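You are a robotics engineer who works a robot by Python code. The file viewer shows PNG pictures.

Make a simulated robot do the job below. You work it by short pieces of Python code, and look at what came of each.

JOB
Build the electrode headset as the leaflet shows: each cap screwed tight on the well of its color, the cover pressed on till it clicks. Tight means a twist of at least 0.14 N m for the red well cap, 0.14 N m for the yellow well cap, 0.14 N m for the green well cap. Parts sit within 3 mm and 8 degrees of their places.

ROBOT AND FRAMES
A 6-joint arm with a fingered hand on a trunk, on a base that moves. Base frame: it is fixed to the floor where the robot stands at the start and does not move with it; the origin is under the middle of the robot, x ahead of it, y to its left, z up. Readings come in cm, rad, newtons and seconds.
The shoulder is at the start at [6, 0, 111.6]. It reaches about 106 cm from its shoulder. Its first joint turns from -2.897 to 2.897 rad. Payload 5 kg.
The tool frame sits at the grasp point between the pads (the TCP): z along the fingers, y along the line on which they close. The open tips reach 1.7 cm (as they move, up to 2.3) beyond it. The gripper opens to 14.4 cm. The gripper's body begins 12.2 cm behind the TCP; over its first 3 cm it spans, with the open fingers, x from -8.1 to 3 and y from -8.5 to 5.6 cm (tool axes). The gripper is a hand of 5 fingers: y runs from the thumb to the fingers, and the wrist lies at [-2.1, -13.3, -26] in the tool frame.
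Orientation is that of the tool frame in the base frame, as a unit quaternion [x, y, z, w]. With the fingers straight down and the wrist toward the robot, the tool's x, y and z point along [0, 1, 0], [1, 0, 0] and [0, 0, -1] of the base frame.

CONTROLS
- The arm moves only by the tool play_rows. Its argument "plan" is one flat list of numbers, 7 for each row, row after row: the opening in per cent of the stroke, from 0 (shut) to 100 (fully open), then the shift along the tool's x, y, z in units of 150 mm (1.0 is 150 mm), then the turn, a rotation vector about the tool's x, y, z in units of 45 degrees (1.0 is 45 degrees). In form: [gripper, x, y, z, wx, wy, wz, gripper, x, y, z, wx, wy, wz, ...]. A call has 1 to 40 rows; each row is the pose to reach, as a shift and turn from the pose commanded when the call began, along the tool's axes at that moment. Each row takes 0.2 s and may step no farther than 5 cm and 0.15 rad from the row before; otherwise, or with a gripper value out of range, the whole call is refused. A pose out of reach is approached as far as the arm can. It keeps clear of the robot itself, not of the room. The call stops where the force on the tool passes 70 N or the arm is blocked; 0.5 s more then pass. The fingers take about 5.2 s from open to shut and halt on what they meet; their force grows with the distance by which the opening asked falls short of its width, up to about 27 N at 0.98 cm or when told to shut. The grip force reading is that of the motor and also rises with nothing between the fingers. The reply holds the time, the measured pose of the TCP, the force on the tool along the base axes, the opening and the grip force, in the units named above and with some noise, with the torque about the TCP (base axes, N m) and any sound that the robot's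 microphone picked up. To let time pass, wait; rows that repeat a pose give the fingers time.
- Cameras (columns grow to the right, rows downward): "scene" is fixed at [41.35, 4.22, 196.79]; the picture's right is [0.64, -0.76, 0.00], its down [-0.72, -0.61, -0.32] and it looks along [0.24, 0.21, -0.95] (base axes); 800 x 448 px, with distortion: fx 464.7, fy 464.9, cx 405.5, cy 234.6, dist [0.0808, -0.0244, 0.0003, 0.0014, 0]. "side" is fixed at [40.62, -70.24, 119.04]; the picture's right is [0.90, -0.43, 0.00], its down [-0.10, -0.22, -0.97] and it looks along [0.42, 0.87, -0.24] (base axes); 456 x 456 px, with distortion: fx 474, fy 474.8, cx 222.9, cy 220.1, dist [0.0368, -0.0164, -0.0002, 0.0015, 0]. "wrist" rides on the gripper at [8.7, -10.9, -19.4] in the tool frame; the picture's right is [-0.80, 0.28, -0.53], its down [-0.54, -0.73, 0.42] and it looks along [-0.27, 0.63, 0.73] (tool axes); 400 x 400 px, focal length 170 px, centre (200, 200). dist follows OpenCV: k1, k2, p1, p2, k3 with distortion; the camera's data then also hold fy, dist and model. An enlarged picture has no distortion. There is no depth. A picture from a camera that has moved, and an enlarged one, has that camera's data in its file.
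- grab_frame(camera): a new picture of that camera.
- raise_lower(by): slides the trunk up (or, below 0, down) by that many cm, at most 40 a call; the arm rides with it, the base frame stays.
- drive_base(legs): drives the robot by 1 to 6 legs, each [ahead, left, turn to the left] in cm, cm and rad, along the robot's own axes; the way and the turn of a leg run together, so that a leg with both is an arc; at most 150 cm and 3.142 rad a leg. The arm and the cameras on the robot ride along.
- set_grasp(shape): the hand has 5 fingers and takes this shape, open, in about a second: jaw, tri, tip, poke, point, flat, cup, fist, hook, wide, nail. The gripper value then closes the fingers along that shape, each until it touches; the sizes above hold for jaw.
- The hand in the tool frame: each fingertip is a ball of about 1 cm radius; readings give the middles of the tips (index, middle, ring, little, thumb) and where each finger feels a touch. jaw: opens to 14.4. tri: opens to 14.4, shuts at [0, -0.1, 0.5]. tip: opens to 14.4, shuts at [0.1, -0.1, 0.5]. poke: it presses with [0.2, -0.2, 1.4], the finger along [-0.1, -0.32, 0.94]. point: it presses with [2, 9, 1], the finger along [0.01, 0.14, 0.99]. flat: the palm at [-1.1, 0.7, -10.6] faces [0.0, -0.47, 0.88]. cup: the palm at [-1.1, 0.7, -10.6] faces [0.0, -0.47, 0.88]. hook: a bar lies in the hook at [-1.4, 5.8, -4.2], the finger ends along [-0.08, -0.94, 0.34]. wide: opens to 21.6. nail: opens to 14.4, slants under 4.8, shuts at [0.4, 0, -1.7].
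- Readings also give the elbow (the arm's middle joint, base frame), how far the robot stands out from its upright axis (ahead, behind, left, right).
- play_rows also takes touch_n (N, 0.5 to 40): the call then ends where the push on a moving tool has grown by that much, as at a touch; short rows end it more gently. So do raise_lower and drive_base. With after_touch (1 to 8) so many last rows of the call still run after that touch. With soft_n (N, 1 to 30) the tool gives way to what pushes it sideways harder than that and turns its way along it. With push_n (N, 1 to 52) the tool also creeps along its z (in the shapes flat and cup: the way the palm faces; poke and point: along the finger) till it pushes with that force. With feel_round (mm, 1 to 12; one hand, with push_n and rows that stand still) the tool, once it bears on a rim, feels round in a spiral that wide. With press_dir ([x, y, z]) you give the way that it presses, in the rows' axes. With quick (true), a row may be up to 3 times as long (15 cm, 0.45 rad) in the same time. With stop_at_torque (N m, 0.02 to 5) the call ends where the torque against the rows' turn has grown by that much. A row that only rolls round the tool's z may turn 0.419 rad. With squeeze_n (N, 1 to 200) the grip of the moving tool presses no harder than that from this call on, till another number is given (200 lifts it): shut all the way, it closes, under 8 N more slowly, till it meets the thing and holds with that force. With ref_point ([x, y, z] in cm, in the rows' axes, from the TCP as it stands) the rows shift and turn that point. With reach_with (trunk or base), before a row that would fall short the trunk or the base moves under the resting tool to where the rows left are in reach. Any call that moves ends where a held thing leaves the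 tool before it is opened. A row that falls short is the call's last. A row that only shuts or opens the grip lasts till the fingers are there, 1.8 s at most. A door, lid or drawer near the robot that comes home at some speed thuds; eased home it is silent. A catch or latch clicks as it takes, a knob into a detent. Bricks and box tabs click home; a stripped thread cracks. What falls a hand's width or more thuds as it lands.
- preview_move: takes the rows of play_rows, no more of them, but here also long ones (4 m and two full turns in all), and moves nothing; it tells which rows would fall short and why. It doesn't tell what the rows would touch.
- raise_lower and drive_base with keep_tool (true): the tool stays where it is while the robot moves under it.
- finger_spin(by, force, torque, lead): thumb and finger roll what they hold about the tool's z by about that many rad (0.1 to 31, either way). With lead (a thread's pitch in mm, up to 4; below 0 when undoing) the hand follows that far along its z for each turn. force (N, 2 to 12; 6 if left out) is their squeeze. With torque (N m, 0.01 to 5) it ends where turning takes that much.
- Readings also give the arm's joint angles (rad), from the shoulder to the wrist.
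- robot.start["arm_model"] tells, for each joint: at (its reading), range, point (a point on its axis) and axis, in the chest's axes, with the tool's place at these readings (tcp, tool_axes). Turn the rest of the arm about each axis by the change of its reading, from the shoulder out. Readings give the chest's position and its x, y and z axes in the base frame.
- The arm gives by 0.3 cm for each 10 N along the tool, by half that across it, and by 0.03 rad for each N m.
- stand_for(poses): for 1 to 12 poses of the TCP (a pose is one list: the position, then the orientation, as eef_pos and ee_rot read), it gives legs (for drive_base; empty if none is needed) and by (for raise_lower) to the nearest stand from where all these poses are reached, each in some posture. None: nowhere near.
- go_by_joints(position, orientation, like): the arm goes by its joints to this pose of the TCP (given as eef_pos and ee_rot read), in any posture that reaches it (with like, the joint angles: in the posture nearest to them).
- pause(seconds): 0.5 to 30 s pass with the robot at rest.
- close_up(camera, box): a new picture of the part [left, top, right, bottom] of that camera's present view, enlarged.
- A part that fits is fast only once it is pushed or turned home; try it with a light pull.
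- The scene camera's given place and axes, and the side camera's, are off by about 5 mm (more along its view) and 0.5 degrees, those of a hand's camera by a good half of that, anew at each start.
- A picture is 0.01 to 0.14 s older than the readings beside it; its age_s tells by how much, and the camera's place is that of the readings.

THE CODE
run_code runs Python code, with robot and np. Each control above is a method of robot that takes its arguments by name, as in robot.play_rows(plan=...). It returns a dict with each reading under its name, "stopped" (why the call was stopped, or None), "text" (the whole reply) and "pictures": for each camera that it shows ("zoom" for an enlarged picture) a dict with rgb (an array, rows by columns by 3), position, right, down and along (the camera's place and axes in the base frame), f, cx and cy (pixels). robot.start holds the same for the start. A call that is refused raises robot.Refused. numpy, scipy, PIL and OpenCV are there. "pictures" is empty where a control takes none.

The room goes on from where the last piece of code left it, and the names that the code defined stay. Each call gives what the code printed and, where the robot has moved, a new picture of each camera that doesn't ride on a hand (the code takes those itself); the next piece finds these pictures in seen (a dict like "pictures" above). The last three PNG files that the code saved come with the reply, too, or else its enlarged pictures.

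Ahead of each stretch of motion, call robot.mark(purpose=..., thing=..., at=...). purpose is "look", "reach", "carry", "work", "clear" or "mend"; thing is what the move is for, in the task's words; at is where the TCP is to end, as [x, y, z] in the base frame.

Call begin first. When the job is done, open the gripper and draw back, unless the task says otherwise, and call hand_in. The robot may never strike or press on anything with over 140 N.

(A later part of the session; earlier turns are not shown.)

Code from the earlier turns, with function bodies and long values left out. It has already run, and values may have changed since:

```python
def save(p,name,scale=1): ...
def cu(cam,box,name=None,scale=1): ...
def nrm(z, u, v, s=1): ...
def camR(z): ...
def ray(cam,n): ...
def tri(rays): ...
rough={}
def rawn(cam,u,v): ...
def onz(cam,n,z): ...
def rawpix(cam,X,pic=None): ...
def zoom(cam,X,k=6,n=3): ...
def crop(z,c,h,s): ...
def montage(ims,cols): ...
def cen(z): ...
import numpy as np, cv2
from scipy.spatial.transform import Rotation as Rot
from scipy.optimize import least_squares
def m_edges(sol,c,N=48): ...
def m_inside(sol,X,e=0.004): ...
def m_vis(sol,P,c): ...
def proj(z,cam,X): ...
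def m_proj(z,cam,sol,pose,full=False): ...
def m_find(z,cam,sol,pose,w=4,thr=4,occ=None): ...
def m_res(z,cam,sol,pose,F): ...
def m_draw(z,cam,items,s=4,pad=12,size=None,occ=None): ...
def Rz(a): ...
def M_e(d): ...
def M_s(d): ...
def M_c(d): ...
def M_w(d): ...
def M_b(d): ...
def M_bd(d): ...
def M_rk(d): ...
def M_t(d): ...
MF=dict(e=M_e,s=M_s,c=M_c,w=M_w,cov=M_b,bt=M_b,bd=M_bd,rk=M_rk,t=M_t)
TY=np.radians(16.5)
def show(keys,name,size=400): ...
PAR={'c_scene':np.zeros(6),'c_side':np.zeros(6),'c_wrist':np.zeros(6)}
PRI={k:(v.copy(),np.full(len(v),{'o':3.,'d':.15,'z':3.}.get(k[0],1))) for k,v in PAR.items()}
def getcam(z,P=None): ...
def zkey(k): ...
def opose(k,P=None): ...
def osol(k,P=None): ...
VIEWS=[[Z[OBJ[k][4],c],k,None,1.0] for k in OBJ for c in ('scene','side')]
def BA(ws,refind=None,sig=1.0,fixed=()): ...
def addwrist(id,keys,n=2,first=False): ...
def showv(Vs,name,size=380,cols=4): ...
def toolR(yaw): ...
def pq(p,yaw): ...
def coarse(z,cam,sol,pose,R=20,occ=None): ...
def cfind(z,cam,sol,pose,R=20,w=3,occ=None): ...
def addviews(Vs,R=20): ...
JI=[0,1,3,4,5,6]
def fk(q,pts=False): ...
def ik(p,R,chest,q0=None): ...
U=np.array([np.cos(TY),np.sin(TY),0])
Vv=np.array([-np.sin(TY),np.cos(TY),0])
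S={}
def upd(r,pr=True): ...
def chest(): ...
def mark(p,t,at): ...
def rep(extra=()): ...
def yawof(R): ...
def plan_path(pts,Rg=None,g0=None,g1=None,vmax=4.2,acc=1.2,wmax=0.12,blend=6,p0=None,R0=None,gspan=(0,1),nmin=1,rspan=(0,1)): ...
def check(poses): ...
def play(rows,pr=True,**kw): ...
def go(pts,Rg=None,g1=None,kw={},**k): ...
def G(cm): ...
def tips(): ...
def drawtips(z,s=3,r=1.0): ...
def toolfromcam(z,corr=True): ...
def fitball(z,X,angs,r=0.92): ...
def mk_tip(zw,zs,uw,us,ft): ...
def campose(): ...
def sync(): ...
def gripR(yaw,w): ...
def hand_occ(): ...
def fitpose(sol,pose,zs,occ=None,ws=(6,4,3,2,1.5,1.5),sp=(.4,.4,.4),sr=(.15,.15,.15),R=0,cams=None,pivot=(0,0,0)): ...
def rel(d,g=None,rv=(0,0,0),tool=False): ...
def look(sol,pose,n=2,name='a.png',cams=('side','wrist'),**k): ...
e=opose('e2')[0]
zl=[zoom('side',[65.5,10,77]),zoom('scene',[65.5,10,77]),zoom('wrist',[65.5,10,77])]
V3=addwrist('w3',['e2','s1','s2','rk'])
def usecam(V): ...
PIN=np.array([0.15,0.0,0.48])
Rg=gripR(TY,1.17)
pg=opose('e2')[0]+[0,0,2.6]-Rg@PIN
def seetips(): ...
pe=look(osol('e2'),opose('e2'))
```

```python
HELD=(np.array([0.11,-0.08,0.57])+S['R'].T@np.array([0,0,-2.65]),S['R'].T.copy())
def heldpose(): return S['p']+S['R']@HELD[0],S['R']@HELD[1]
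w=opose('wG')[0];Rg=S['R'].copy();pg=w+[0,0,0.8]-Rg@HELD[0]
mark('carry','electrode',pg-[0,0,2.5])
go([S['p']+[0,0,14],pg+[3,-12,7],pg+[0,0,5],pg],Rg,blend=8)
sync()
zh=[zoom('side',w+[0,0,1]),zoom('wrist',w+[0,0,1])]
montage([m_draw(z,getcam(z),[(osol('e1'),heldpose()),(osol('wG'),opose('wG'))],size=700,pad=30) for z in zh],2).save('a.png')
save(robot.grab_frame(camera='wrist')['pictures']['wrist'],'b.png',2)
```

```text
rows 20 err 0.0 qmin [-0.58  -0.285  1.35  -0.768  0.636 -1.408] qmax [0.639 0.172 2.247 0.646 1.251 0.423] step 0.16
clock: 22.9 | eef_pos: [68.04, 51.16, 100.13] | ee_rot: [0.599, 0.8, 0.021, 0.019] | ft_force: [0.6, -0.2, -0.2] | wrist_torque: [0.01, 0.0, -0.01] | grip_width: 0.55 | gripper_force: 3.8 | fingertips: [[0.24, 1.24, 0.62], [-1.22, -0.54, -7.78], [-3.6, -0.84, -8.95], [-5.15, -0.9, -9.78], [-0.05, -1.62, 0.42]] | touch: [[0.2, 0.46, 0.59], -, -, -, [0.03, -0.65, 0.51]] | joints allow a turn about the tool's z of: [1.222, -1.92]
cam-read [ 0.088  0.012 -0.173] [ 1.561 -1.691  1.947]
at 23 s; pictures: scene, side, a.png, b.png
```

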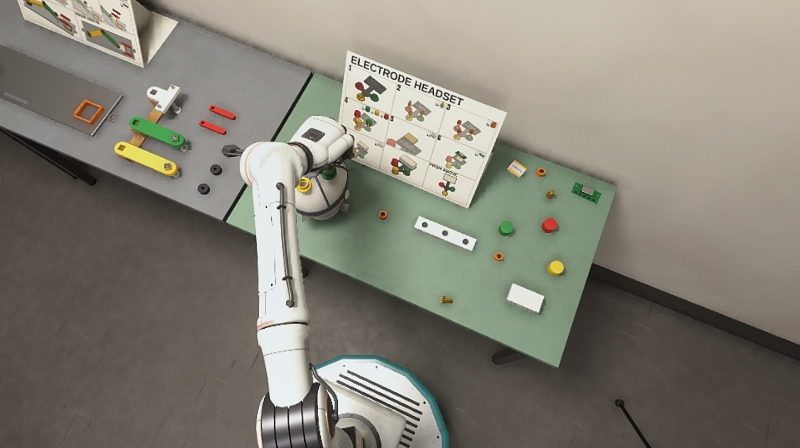

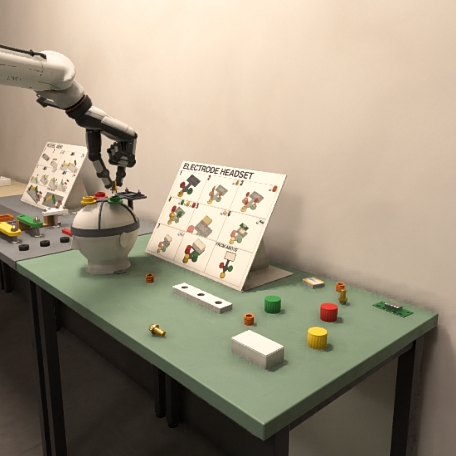

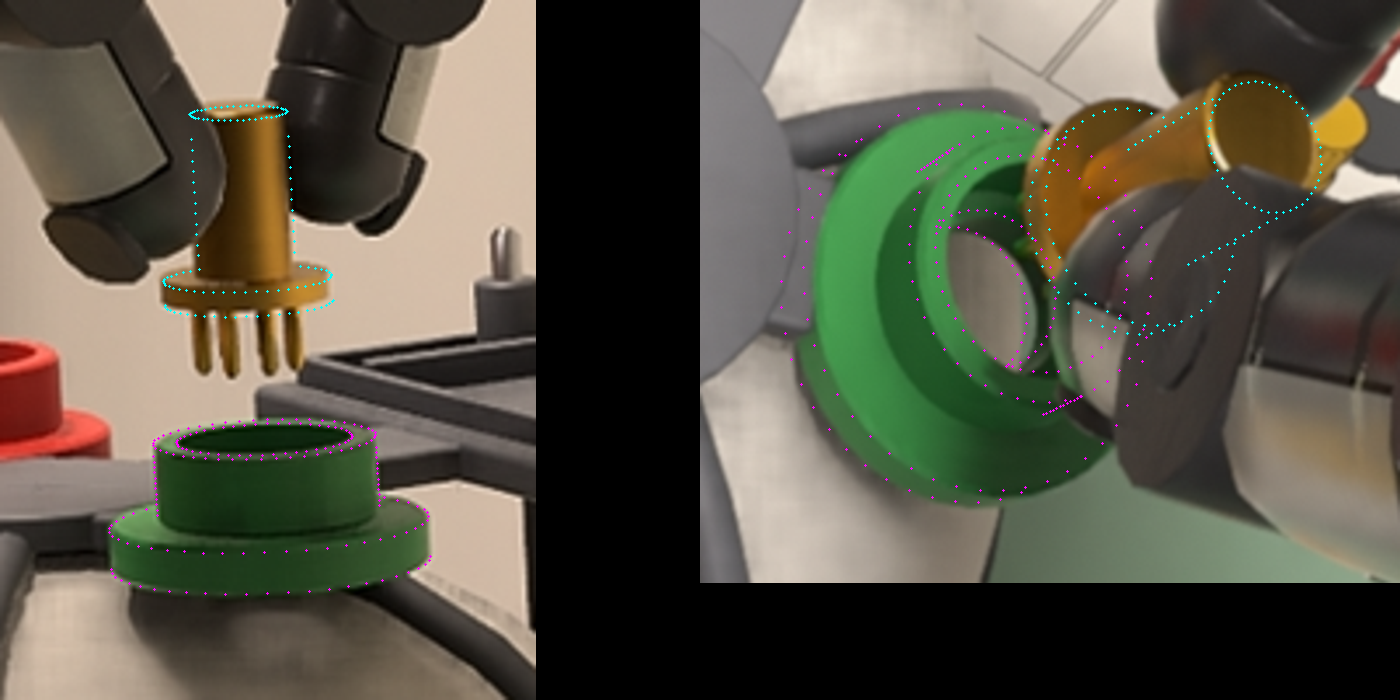

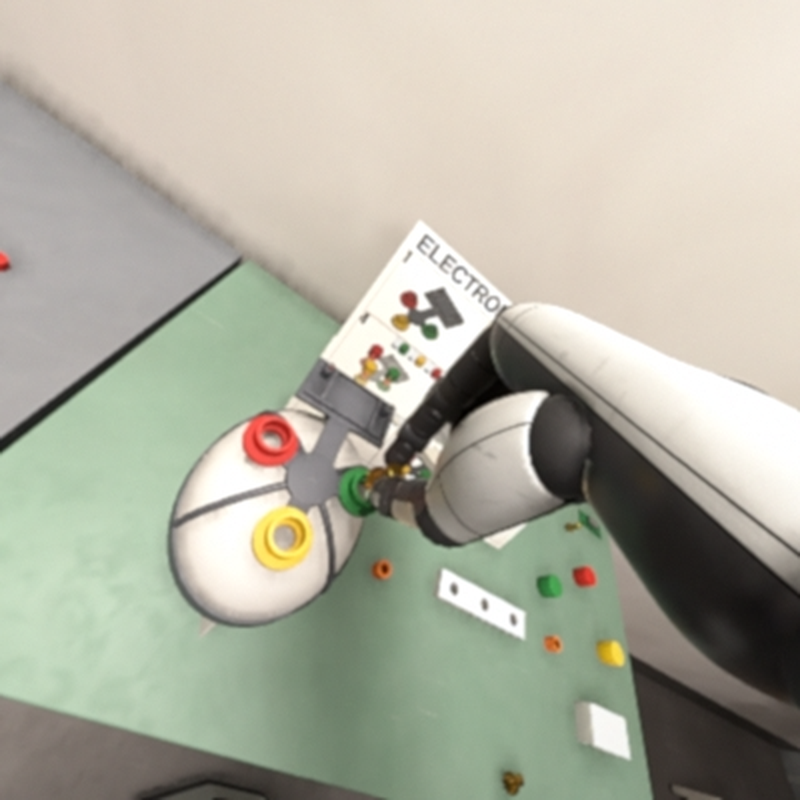

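```python
def M_t(d):
    a,b,hr,pa,pb,ph,px,py,pr,pz,nr,nz,ia,ib=d
    return [('box',-a/2,a/2,-b/2,b/2,-hr,0,'TSN'),('box',-pa/2,pa/2,-pb/2,pb/2,-hr-ph,-hr,'TB')]+[('cyl',0,pr,0,pz,px,y,'TS') for y in (py,-py)]+[('cyl',0,nr,pz,nz,px,y,'S') for y in (py,-py)]
MF['t']=M_t
PAR['d_t'][:6]=[3.9,7.75,.35,4.7,8.5,.5];PRI['d_t']=(PAR['d_t'].copy(),PRI['d_t'][1])
for V in VIEWS:
    if V[1]=='tray': V[2]=m_find(V[0],getcam(V[0]),osol('tray'),opose('tray'),2.5)
V4=addwrist('w4',['wR','wY','tray','s1','rk','capG','capR','capY']);SD=addviews(V4)
SD=BA([2,1.5,1.5],refind=[V for V in VIEWS if V[1]=='tray']);rep(('o_wR','o_wY','o_wG','o_tray','d_t','d_w'));showv(V4[:2]+[V for V in VIEWS if V[1]=='tray'],'a.png',size=520,cols=3)
usecam(V4);zh[1]['id']='w4'
occ=hand_occ();pe=fitpose(osol('e1'),heldpose(),zh,occ,ws=(3,2,1.5,1.5),sr=(.04,.04,.04),pivot=(0,0,2))
montage([m_draw(z,getcam(z),[(osol('e1'),pe),(osol('wG'),opose('wG'))],size=700,pad=30,occ=occ) for z in zh],2).save('b.png')
print(pe[0]+pe[1]@[0,0,.9]-opose('wG')[0])
```

```text
wR [4 3]; wY [5 3]; tray [2 3]; s1 [1 1]; rk [0 1]; capG [-1  0]; capR [-1  0]; capY [-1  0]; 
c_scene [ 0.17  -0.266 -0.722 -0.671 -0.816  1.089] [0.085 0.083 0.082]
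c_side [-0.088  0.347  0.094  5.966  1.536  3.445] [0.079 0.039 0.082]
c_wrist [-0.331 -0.048  0.045 -6.167  5.009 -1.603] [0.022 0.025 0.036]
o_wR [65.919 58.912  0.   ] [0.043 0.038 3.   ]
o_wY [61.766 53.53   0.   ] [0.039 0.036 3.   ]
o_wG [68.165 51.236  0.   ] [0.039 0.035 3.   ]
o_tray [73.665 57.013  0.284] [0.043 0.038 0.002]
d_w [1.068 1.353 1.055 1.945 0.508 0.803 0.97 ] [0.004 0.003 0.007]
d_t [3.92  7.839 0.278 4.806 8.616 0.655 0.877 3.202 0.436 0.806 0.196 1.4   3.921 4.581] [0.018 0.019 0.015]
z_table [75.99] [0.036]
z_w [95.923] [0.033]
z_t [95.306] [0.034]
v_w0 [ 0.02  -0.     0.05  -1.502  1.53   0.217]
v_w1 [-0.031  0.034  0.045 -0.188 -0.394 -0.5  ]
v_w2 [ 0.053  0.031  0.091 -1.636 -0.424  0.342]
v_w3 [ 0.009 -0.023 -0.069  2.088 -1.107 -0.023]
v_w4 [-0.025 -0.007  0.002  0.004  1.109 -0.142]
pose-read [ 0.038  0.008 -0.058]
fit n [98, 80] med 0.21 shift [-0.006  0.123  0.092] sd [0.007 0.006 0.004] tilt deg [0.115 0.188] sd [0.275 0.317 2.29 ]
[-0.113  0.147  1.804]
at 23 s; pictures: a.png, b.png
```

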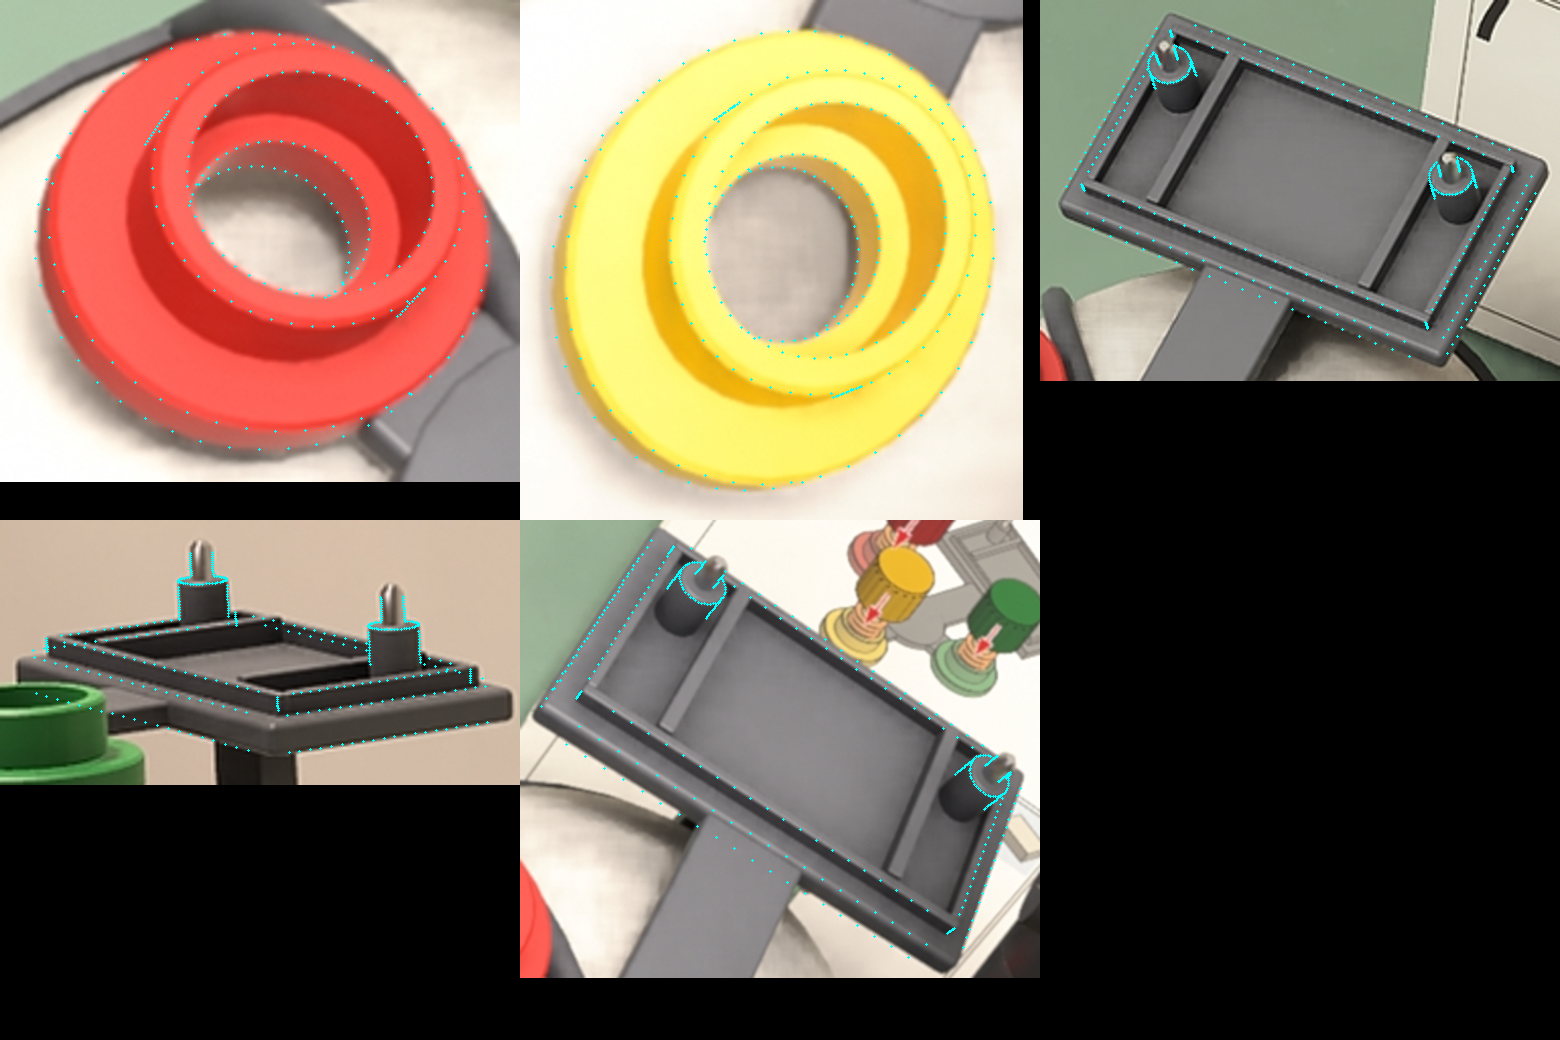

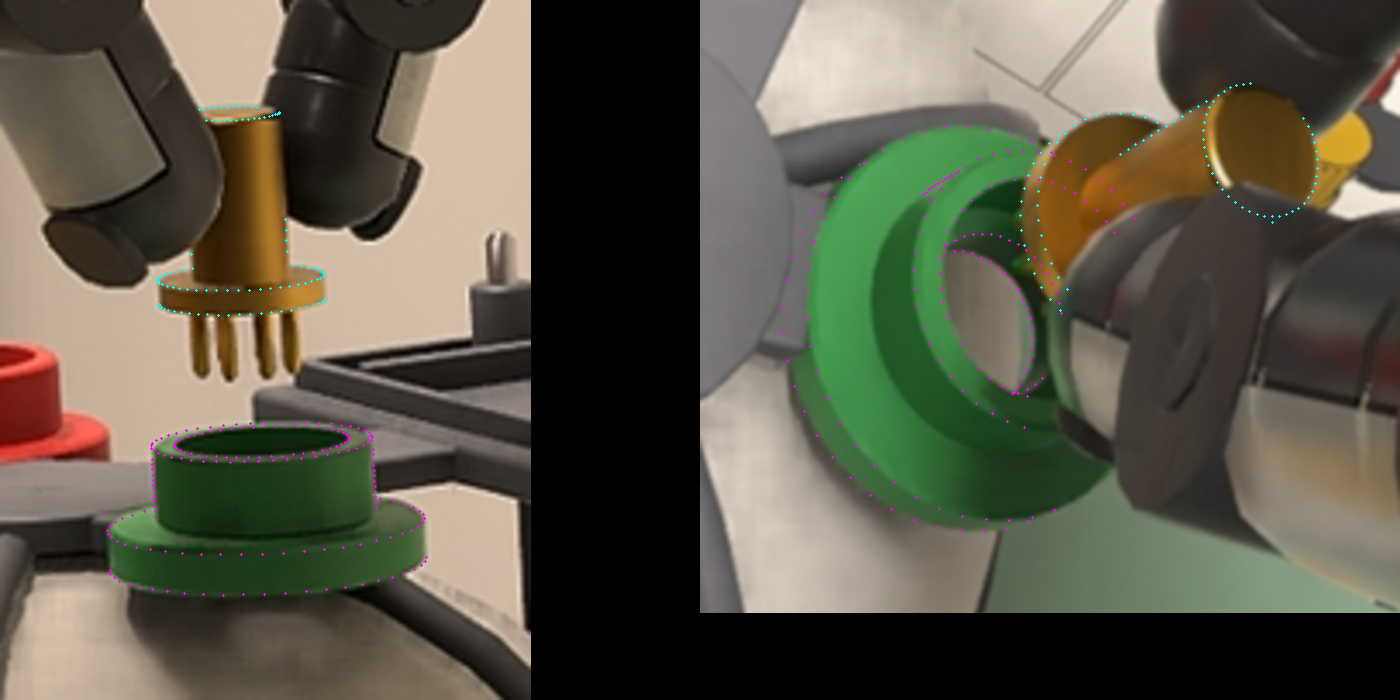

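```python
NV=[10]
def M_wo(d): ri,ro,hn,rf,hf,rh,hl=d; return [('cyl',ri,ro,-hn,0,0,0,'TtS'),('cyl',rh,rf,-hn-hf,-hn,0,0,'TB')]
REF={k:(lambda k=k:(M_wo(PAR['d_w']),opose(k))) for k in ('wR','wY','wG')}
def refm(k): return REF[k]() if k in REF else (osol(k),opose(k))
def locate(keys,name=None,occ=None):
    NV[0]+=1;id='w%d'%NV[0];occ=occ or hand_occ();L=[]
    PAR['v_'+id]=np.zeros(6);sg=np.array([.08]*3+[.002]*3);PRI['v_'+id]=(np.zeros(6),sg)
    for k in keys:
        sol,pose=refm(k);z=zoom('wrist',pose[0]+[0,0,.5],n=1);z.update(id=id,thr=2.,sig=1.);L.append((z,sol,pose))
    for i,w in enumerate((30,3,2,1.5)):
        F=[cfind(z,getcam(z),s,p,14,3,occ)[0] if i==0 else m_find(z,getcam(z),s,p,w,2,occ) for z,s,p in L]
        def res(x):
            PAR['v_'+id]=x.copy();return np.concatenate([m_res(z,getcam(z),s,p,f) for (z,s,p),f in zip(L,F)])
        x=PAR['v_'+id]
        for it in range(2):
            Wt=1/np.sqrt(1+(res(x)/(max(.5,w/4) if it==0 else min(1.5,max(.5,w/4))))**2);x=least_squares(lambda x:np.r_[res(x)*Wt/1.5,x/sg],x,x_scale=sg,max_nfev=4).x
        r=res(x)
    print('locate',x*[1,1,1,1e3,1e3,1e3],[(int(f['ok'].sum()),round(float(np.median(np.abs(m_res(z,getcam(z),s,p,f)))),2)) for (z,s,p),f in zip(L,F)])
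    if name: montage([m_draw(z,getcam(z),[(s,p)],size=380,occ=occ) for z,s,p in L],4).save(name)
    usecam([[L[0][0]]]);S['id']=id;return id
def seeheld(sol,others=(),name='b.png',pivot=(0,0,2),cams=('side','wrist'),xocc=None,**k):
    global HELD,ZH
    pose=heldpose();c=pose[0]+pose[1]@np.array(pivot)*.5
    ZH=[zoom(cm,c) for cm in cams]
    for z in ZH:
        if z['cam']=='wrist': z['id']=S['id']
    o1=hand_occ();occ=o1 if xocc is None else (lambda W,c:o1(W,c)|xocc(W,c));kk=dict(ws=(4,3,2,1.5,1.5),sr=(.04,.04,.04));kk.update(k)
    p=fitpose(sol,pose,ZH,occ,pivot=pivot,**kk)
    montage([m_draw(z,getcam(z),[(sol,p)]+list(others),size=640,pad=30,occ=occ) for z in ZH],len(ZH)).save(name)
    HELD=(S['R'].T@(p[0]-S['p']),S['R'].T@p[1]);print('HELD pivot',HELD[0]+HELD[1]@np.array(pivot,float));return p
HELD=(S['R'].T@(pe[0]-S['p']),S['R'].T@pe[1])
play([rel([.08,-.1,-.3]),rel([.113,-.147,-.8]),rel([.113,-.147,-1.2]),rel([.113,-.147,-1.4])])
locate(['wR','wY','wG','tray','s1'])
pe=seeheld(osol('e1'),[refm('wG')]);print(pe[0]+pe[1]@[0,0,.87]-opose('wG')[0])
```

```text
clock: 24.1 | eef_pos: [68.16, 51.02, 98.82] | ee_rot: [0.6, 0.8, 0.02, 0.02] | ft_force: [-0.3, 0.1, 0.1] | wrist_torque: [-0.02, 0.01, 0.0] | grip_width: 0.55 | gripper_force: 4.5 | fingertips: [[0.24, 1.24, 0.62], [-1.22, -0.54, -7.78], [-3.6, -0.84, -8.95], [-5.15, -0.9, -9.78], [-0.05, -1.62, 0.42]] | touch: [[0.21, 0.52, 0.62], -, -, -, [0.13, -0.72, 0.52]] | joints allow a turn about the tool's z of: [1.396, -2.094]
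locate [ 0.032  0.052  0.089 -0.015  0.338  1.45 ] [(181, 0.26), (187, 0.28), (105, 0.45), (379, 0.31), (77, 0.16)]
pose-read [ 0.131 -0.064 -0.115]
fit n [97, 78] med 0.24 shift [-0.004  0.007  0.008] sd [0.007 0.006 0.004] tilt deg [-0.168  0.223] sd [0.275 0.329 2.292]
HELD pivot [ 0.242 -0.083  1.119]
[ 0.045 -0.066  0.528]
at 24 s; pictures: scene, side, b.png
```

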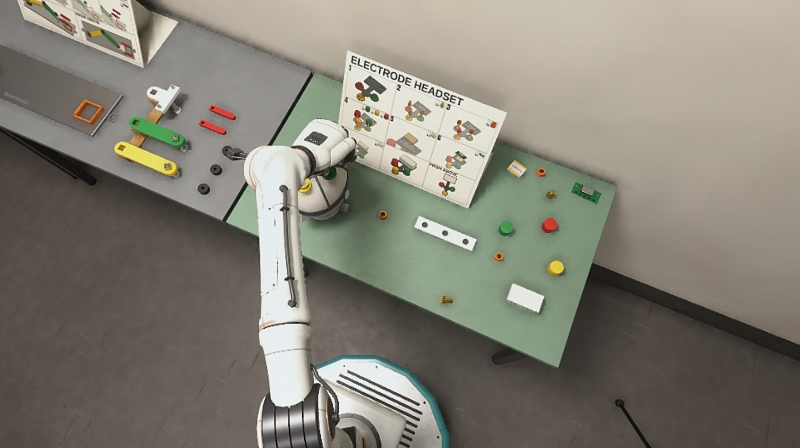

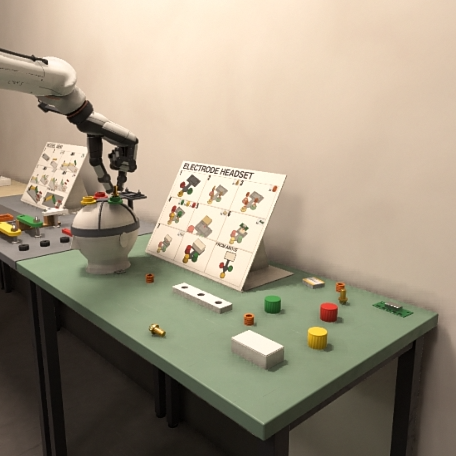

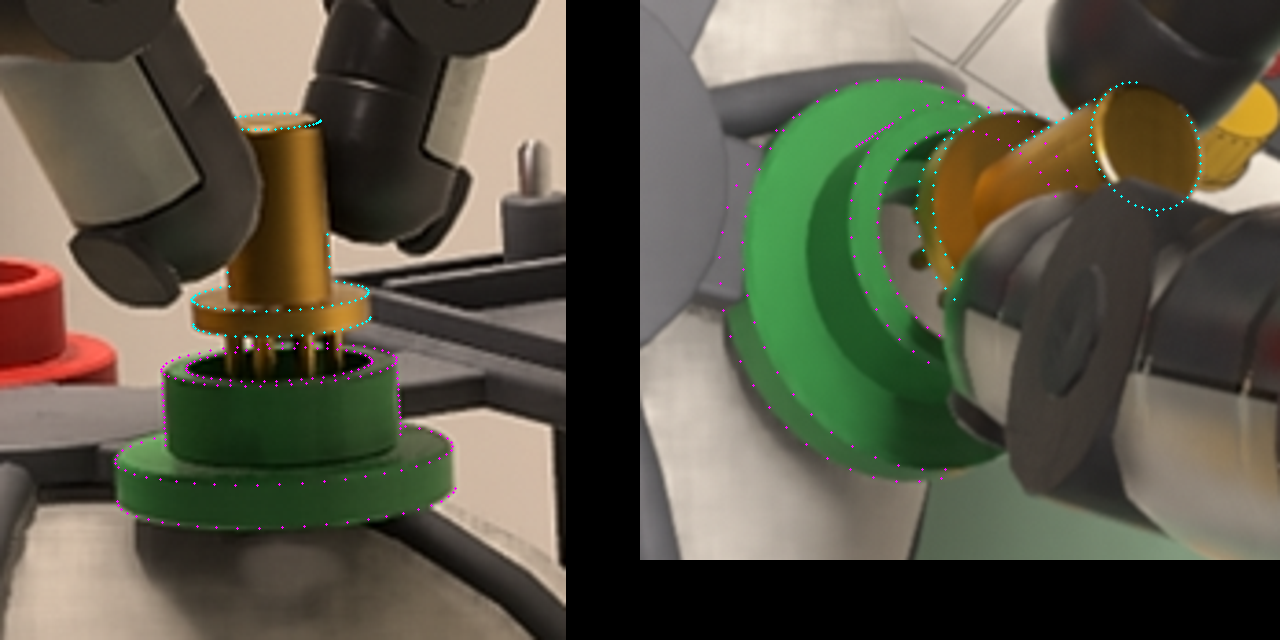

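```python
def down(dxy,dz,step=.25,**kw):
    n=max(1,int(np.ceil(abs(dz)/step)));return play([rel([dxy[0],dxy[1],-dz*(i+1)/n]) for i in range(n)],**kw)
down([-.04,.06],1.25,touch_n=2)
locate(['wR','wY','wG','tray','s1'])
pe=seeheld(osol('e1')[:1],[refm('wG')]);print(pe[0]+pe[1]@[0,0,.87]-opose('wG')[0])
```

```text
clock: 25.4 | eef_pos: [68.16, 51.1, 97.65] | ee_rot: [0.6, 0.8, 0.02, 0.02] | ft_force: [-0.6, 0.3, -0.7] | wrist_torque: [0.0, 0.03, 0.02] | grip_width: 0.55 | gripper_force: 3.8 | fingertips: [[0.24, 1.24, 0.62], [-1.22, -0.54, -7.78], [-3.6, -0.84, -8.95], [-5.15, -0.9, -9.78], [-0.05, -1.62, 0.42]] | touch: [[0.2, 0.55, 0.62], -, -, -, [0.09, -0.76, 0.59]] | joints allow a turn about the tool's z of: [1.396, -2.094]
locate [ 0.138  0.03   0.047  0.053  0.455 -0.148] [(179, 0.29), (186, 0.27), (88, 0.45), (374, 0.4), (58, 0.14)]
pose-read [ 0.091 -0.06  -0.134]
fit n [35, 45] med 0.28 shift [-0.029  0.016  0.024] sd [0.015 0.01  0.008] tilt deg [-0.172  0.029] sd [0.521 0.74  2.292]
HELD pivot [ 0.264 -0.106  1.094]
[-0.025  0.037 -0.637]
at 25 s; pictures: scene, side, b.png
```

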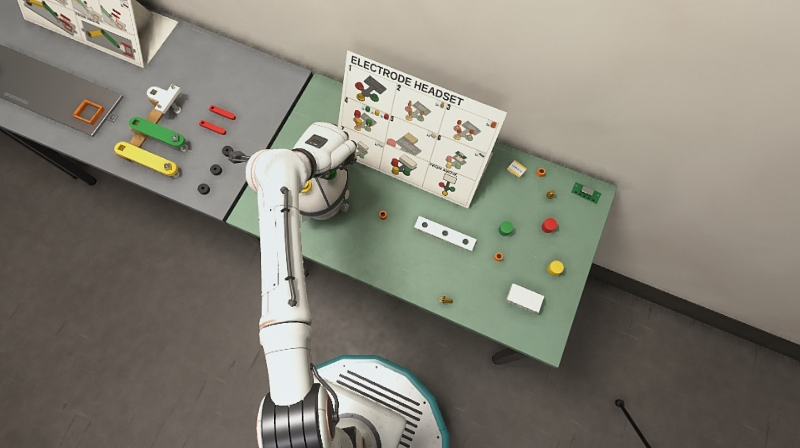

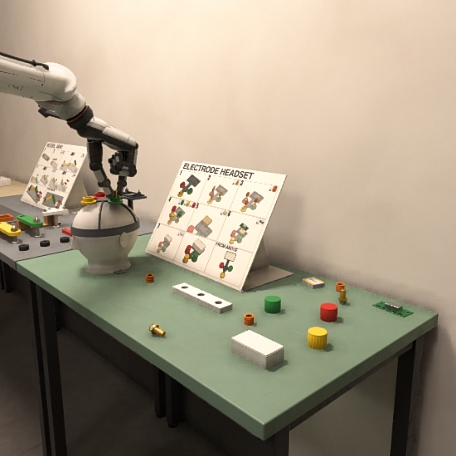

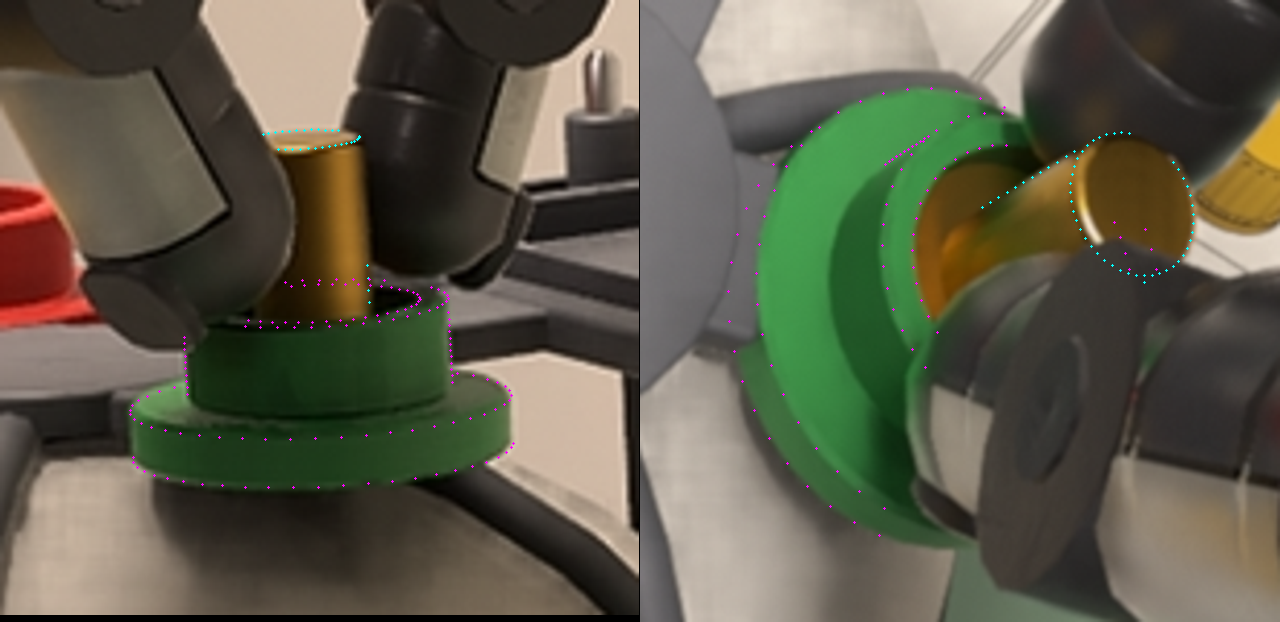

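```python
mark('clear','electrode',S['p']+[0,0,5])
play([rel([0,0,0],G(2.4))])
HELD=(HELD[0]+S['R'].T@np.array([0,0,-.33]),HELD[1])
pe=seeheld(osol('e1')[:1],[refm('wG')]);print(pe[0]+pe[1]@[0,0,.87]-opose('wG')[0])
zl[2]['id']='w3'
def cpix(z,uv,h,s,off=0): c=cen(z);return np.array([(int(c[0]-h)+(uv[0]-off+.5)/s-z['cx'])/z['f'],(int(c[1]-h)+(uv[1]+.5)/s-z['cy'])/z['f']])
top,_=tri([ray('side',cpix(zl[0],(328,287),130,2)),ray('scene',cpix(zl[1],(830,248),130,2,520))])
bot,_=tri([ray('side',cpix(zl[0],(175,205),130,2)),ray('scene',cpix(zl[1],(680,222),130,2,520))])
ax=(top-bot)/np.linalg.norm(top-bot);print(top,bot,ax)
R0=Rot.align_vectors([ax],[[0,0,1]])[0].as_matrix()
pl=fitpose(osol('e1'),(top-ax*3.22,R0),zl,pivot=(0,0,2));print(pl[0],pl[1][:,2],np.degrees(np.arctan2(pl[1][1,2],pl[1][0,2])))
montage([m_draw(z,getcam(z),[(osol('e1'),pl)],size=450,pad=30) for z in zl],3).save('a.png')
for h in (1.17,2,2.5,3.22): X=pl[0]+pl[1][:,2]*h;print(h,X@U,X@Vv,X[2]-PAR['z_table'])
```

```text
clock: 27.1 | eef_pos: [68.15, 51.1, 97.65] | ee_rot: [0.6, 0.8, 0.02, 0.02] | ft_force: [-0.1, -0.5, 0.8] | mean force: [-0.03, -0.1, 0.23] | wrist_torque: [0.03, -0.01, 0.0] | grip_width: 2.09 | gripper_force: 0.1 | fingertips: [[0.18, 2.2, 0.63], [-1.34, -0.42, -6.72], [-3.62, -1.04, -7.84], [-5.1, -1.05, -9.06], [0.03, -2.31, 0.37]] | joints allow a turn about the tool's z of: [1.396, -2.094]
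fit n [69, 69] med 0.27 shift [ 0.074 -0.096 -0.141] sd [0.009 0.009 0.007] tilt deg [ 1.591 -0.648] sd [0.493 0.517 2.292]
HELD pivot [ 0.155 -0.088  1.567]
[-0.086  0.014 -0.974]
[66.403  9.242 76.612] [64.717 12.059 77.125] [ 0.507 -0.848 -0.154]
fit n [135, 120, 120] med 0.3 shift [-0.02   0.068  0.013] sd [0.003 0.004 0.005] tilt deg [ 28.659 -48.228] sd [0.921 1.509 0.369]
[64.763 12.028 77.219] [ 0.5   -0.842 -0.203] -59.27919335173616
1.17 65.79390107207506 -7.97194883226333 [0.992]
2 65.99354619397789 -8.759735592956972 [0.823]
2.5 66.11381433970247 -9.234305930724231 [0.722]
3.22 66.28700046954589 -9.917687217109078 [0.576]
at 27 s; pictures: scene, side, b.png, a.png
```

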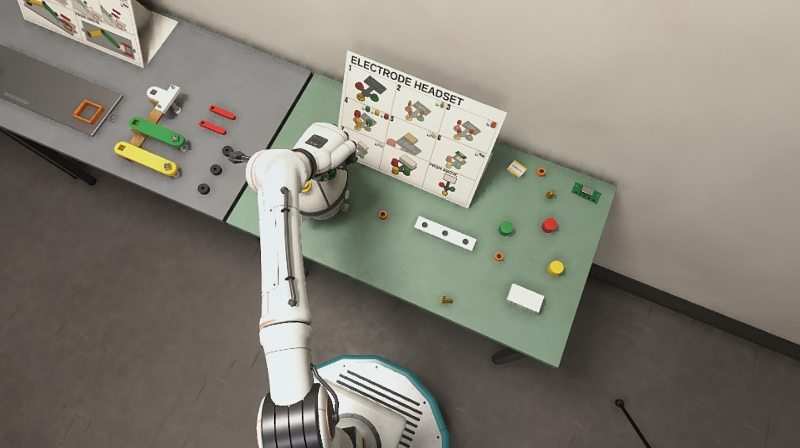

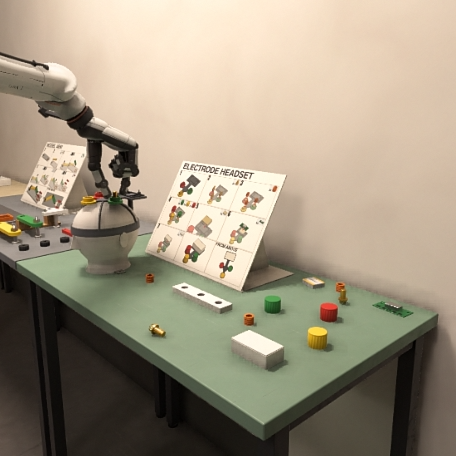

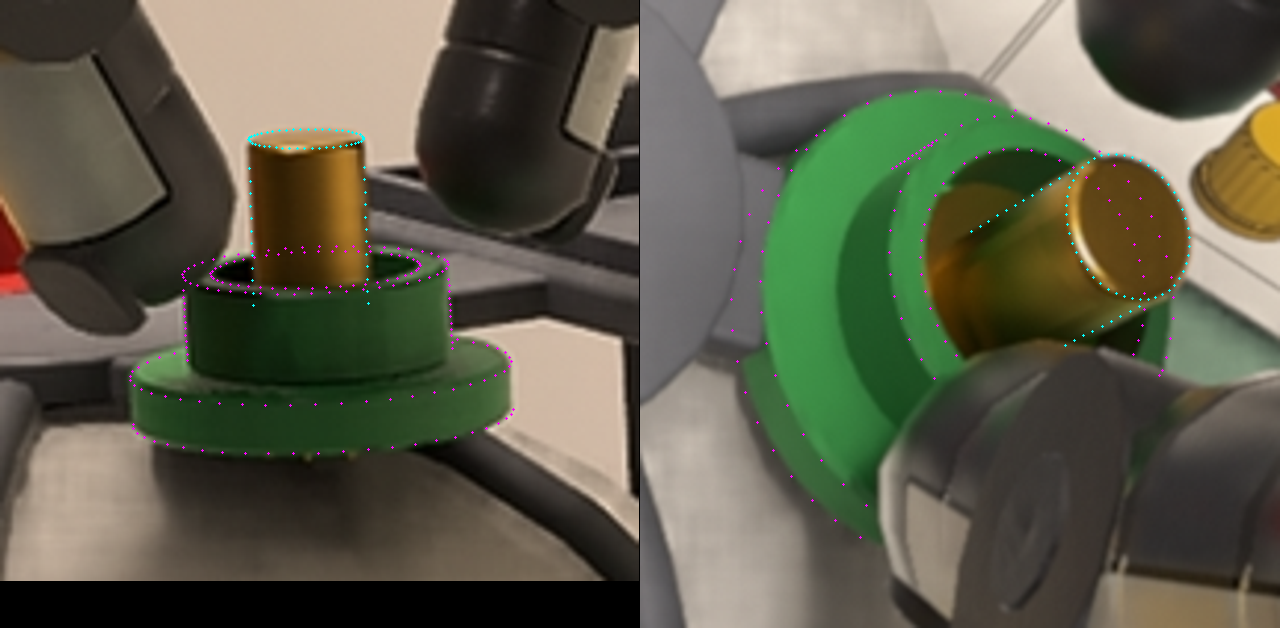

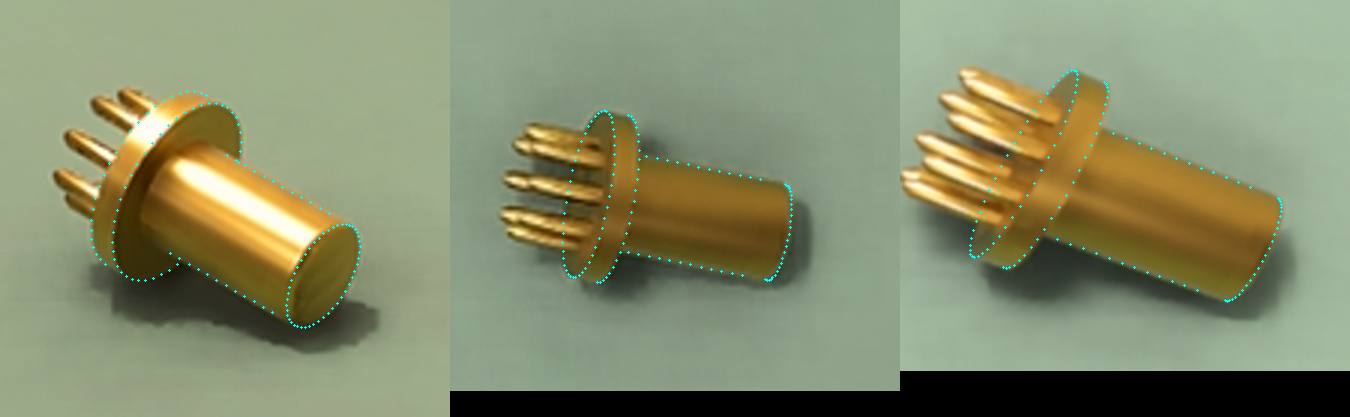

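```python
z=ZH[0];cam=getcam(z)
c=proj(z,cam,tips());print(c,S['p'])
im=drawtips(z,6);m=c.mean(0)*6;l,t=int(m[0]-480),int(m[1]-450);im.crop((l,t,l+960,t+750)).save('a.png');print(l,t)
def Ry(a): return Rot.from_rotvec([0,a,0]).as_matrix()
axl=pl[1][:,2];yawl=np.arctan2(axl[1],axl[0])+np.pi/2
Rl=toolR(yawl)@Ry(np.radians(33));print(Rl)
Xg=pl[0]+axl*2.4;Xg[2]=PAR['z_table'][0]+1.15
print(ik(Xg-Rl@PIN,Rl,chest(),[0.5,-.2,0,2.4,0.5,.6,-1]))
for ps in (10,25,40,55,70):
    Ri=toolR(TY+np.radians(ps))@Ry(np.radians(33-101.7));print(ps,Ri@Rl.T@axl,ik(opose('wY')[0]+[0,0,3]-Ri@PIN,Ri,chest(),S['joint angles']))
rows,poses=plan_path([S['p']+[0,0,6],S['p']+[2,-14,5],Xg-Rl@PIN+[0,0,9],Xg-Rl@PIN+[0,0,2]],Rl,rspan=(.2,.92))
q=np.array(S['joint angles'])
for p,R in poses:
    q,e=ik(p,R,chest(),q);print(q[JI],round(e,2))
```

```text
[[269.934 179.72 ]
 [178.443 192.538]] [68.15 51.1  97.65]
865 666
[[-0.428  0.86  -0.278]
 [ 0.721  0.511  0.468]
 [ 0.545  0.    -0.839]]
(array([ 0.693,  0.207,  0.   ,  2.09 ,  0.616,  1.304, -1.693]), 1.7153574486020031e-13)
10 [ 0. -0.  1.] (array([-1.013,  0.62 ,  0.   ,  1.153, -1.934,  2.042, -0.212]), 6.774420419647543e-13)
25 [ 0. -0.  1.] (array([-1.037,  0.404,  0.   ,  1.48 , -1.825,  1.691, -0.002]), 7.881626235590139e-12)
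40 [ 0. -0.  1.] (array([-1.032,  0.207,  0.   ,  1.748, -1.792,  1.358,  0.146]), 1.0545139462322987e-11)
55 [ 0. -0.  1.] (array([-0.983,  0.025,  0.   ,  1.966, -1.806,  1.007,  0.27 ]), 3.299436390059666e-14)
70 [ 0. -0.  1.] (array([-0.875, -0.13 ,  0.   ,  2.13 , -1.882,  0.611,  0.427]), 2.2748467065386707e-14)
[-0.581  0.152  1.496 -0.763  1.098  0.46 ] 0.0
[-0.581  0.154  1.445 -0.765  1.15   0.417] 0.0
[-0.557  0.129  1.417 -0.751  1.196  0.349] 0.0
[-0.491  0.057  1.492 -0.701  1.162  0.29 ] 0.0
[-0.391 -0.018  1.583 -0.564  1.087  0.187] 0.0
[-0.269 -0.085  1.675 -0.374  1.016  0.031] 0.0
[-0.145 -0.139  1.77  -0.172  0.967 -0.158] 0.0
[-0.02  -0.178  1.861  0.03   0.948 -0.372] 0.0
[ 0.11  -0.195  1.936  0.212  0.971 -0.606] 0.0
[ 0.24  -0.188  1.991  0.355  1.034 -0.838] 0.0
[ 0.367 -0.156  2.027  0.449  1.123 -1.052] 0.0
[ 0.487 -0.102  2.042  0.496  1.227 -1.242] 0.0
[ 0.594 -0.027  2.039  0.508  1.332 -1.408] 0.0
[ 0.674  0.069  2.032  0.512  1.406 -1.55 ] 0.0
[ 0.693  0.131  2.05   0.543  1.388 -1.617] 0.0
[ 0.693  0.161  2.068  0.573  1.353 -1.648] 0.0
[ 0.693  0.174  2.075  0.585  1.338 -1.66 ] 0.0
at 27 s; pictures: a.png
```

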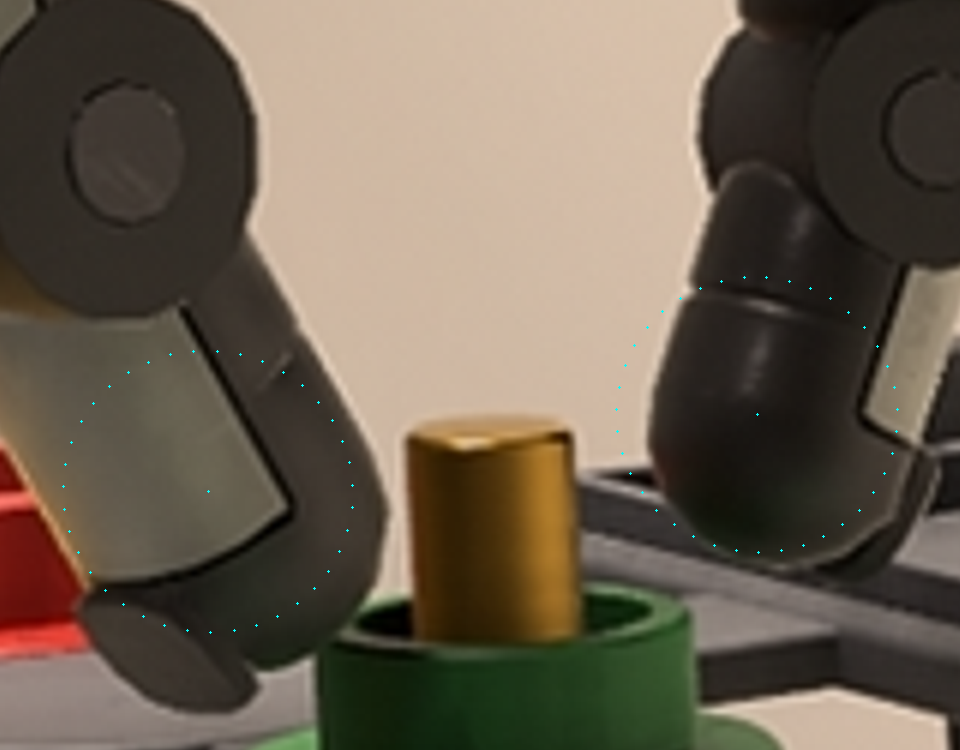

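```python
Xg=pl[0]+axl*2.6;Xg[2]=PAR['z_table'][0]+1.2
PINL=np.array([0.1,-0.1,0.51])
pg=Xg-Rl@PINL
mark('mend','electrode',pg)
go([S['p']+[0,0,6],S['p']+[2,-14,5],pg+[0,0,9],pg+[0,0,1.2]],Rl,rspan=(.2,.92),vmax=3.8)
locate(['s1','rk'],'a.png');print(S['p']-pg)
seetips();save(zoom('side',S['p']+[3,-4,3],k=3.5,n=1),'c.png',2)
```

```text
rows 18 err 0.0 qmin [-0.581 -0.195  1.419 -0.765  0.949 -1.671] qmax [0.693 0.19  2.074 0.595 1.4   0.459] step 0.22
clock: 32.0 | eef_pos: [66.42, 9.6, 78.52] | ee_rot: [0.473, 0.833, 0.143, -0.249] | ft_force: [0.7, 0.2, -0.3] | wrist_torque: [0.05, 0.03, 0.0] | grip_width: 2.09 | gripper_force: 0.0 | fingertips: [[0.18, 2.2, 0.63], [-1.34, -0.42, -6.72], [-3.62, -1.04, -7.84], [-5.04, -1.28, -8.8], [0.03, -2.31, 0.37]] | joints allow a turn about the tool's z of: [3.316, -1.047]
locate [ 0.044 -0.036 -0.021  1.696  0.483  2.204] [(121, 0.33), (194, 0.12)]
pose-read [-0.1    0.041 -0.207]
[-0.015  0.062  0.75 ]
at 32 s; pictures: scene, side, a.png, b.png, c.png
```

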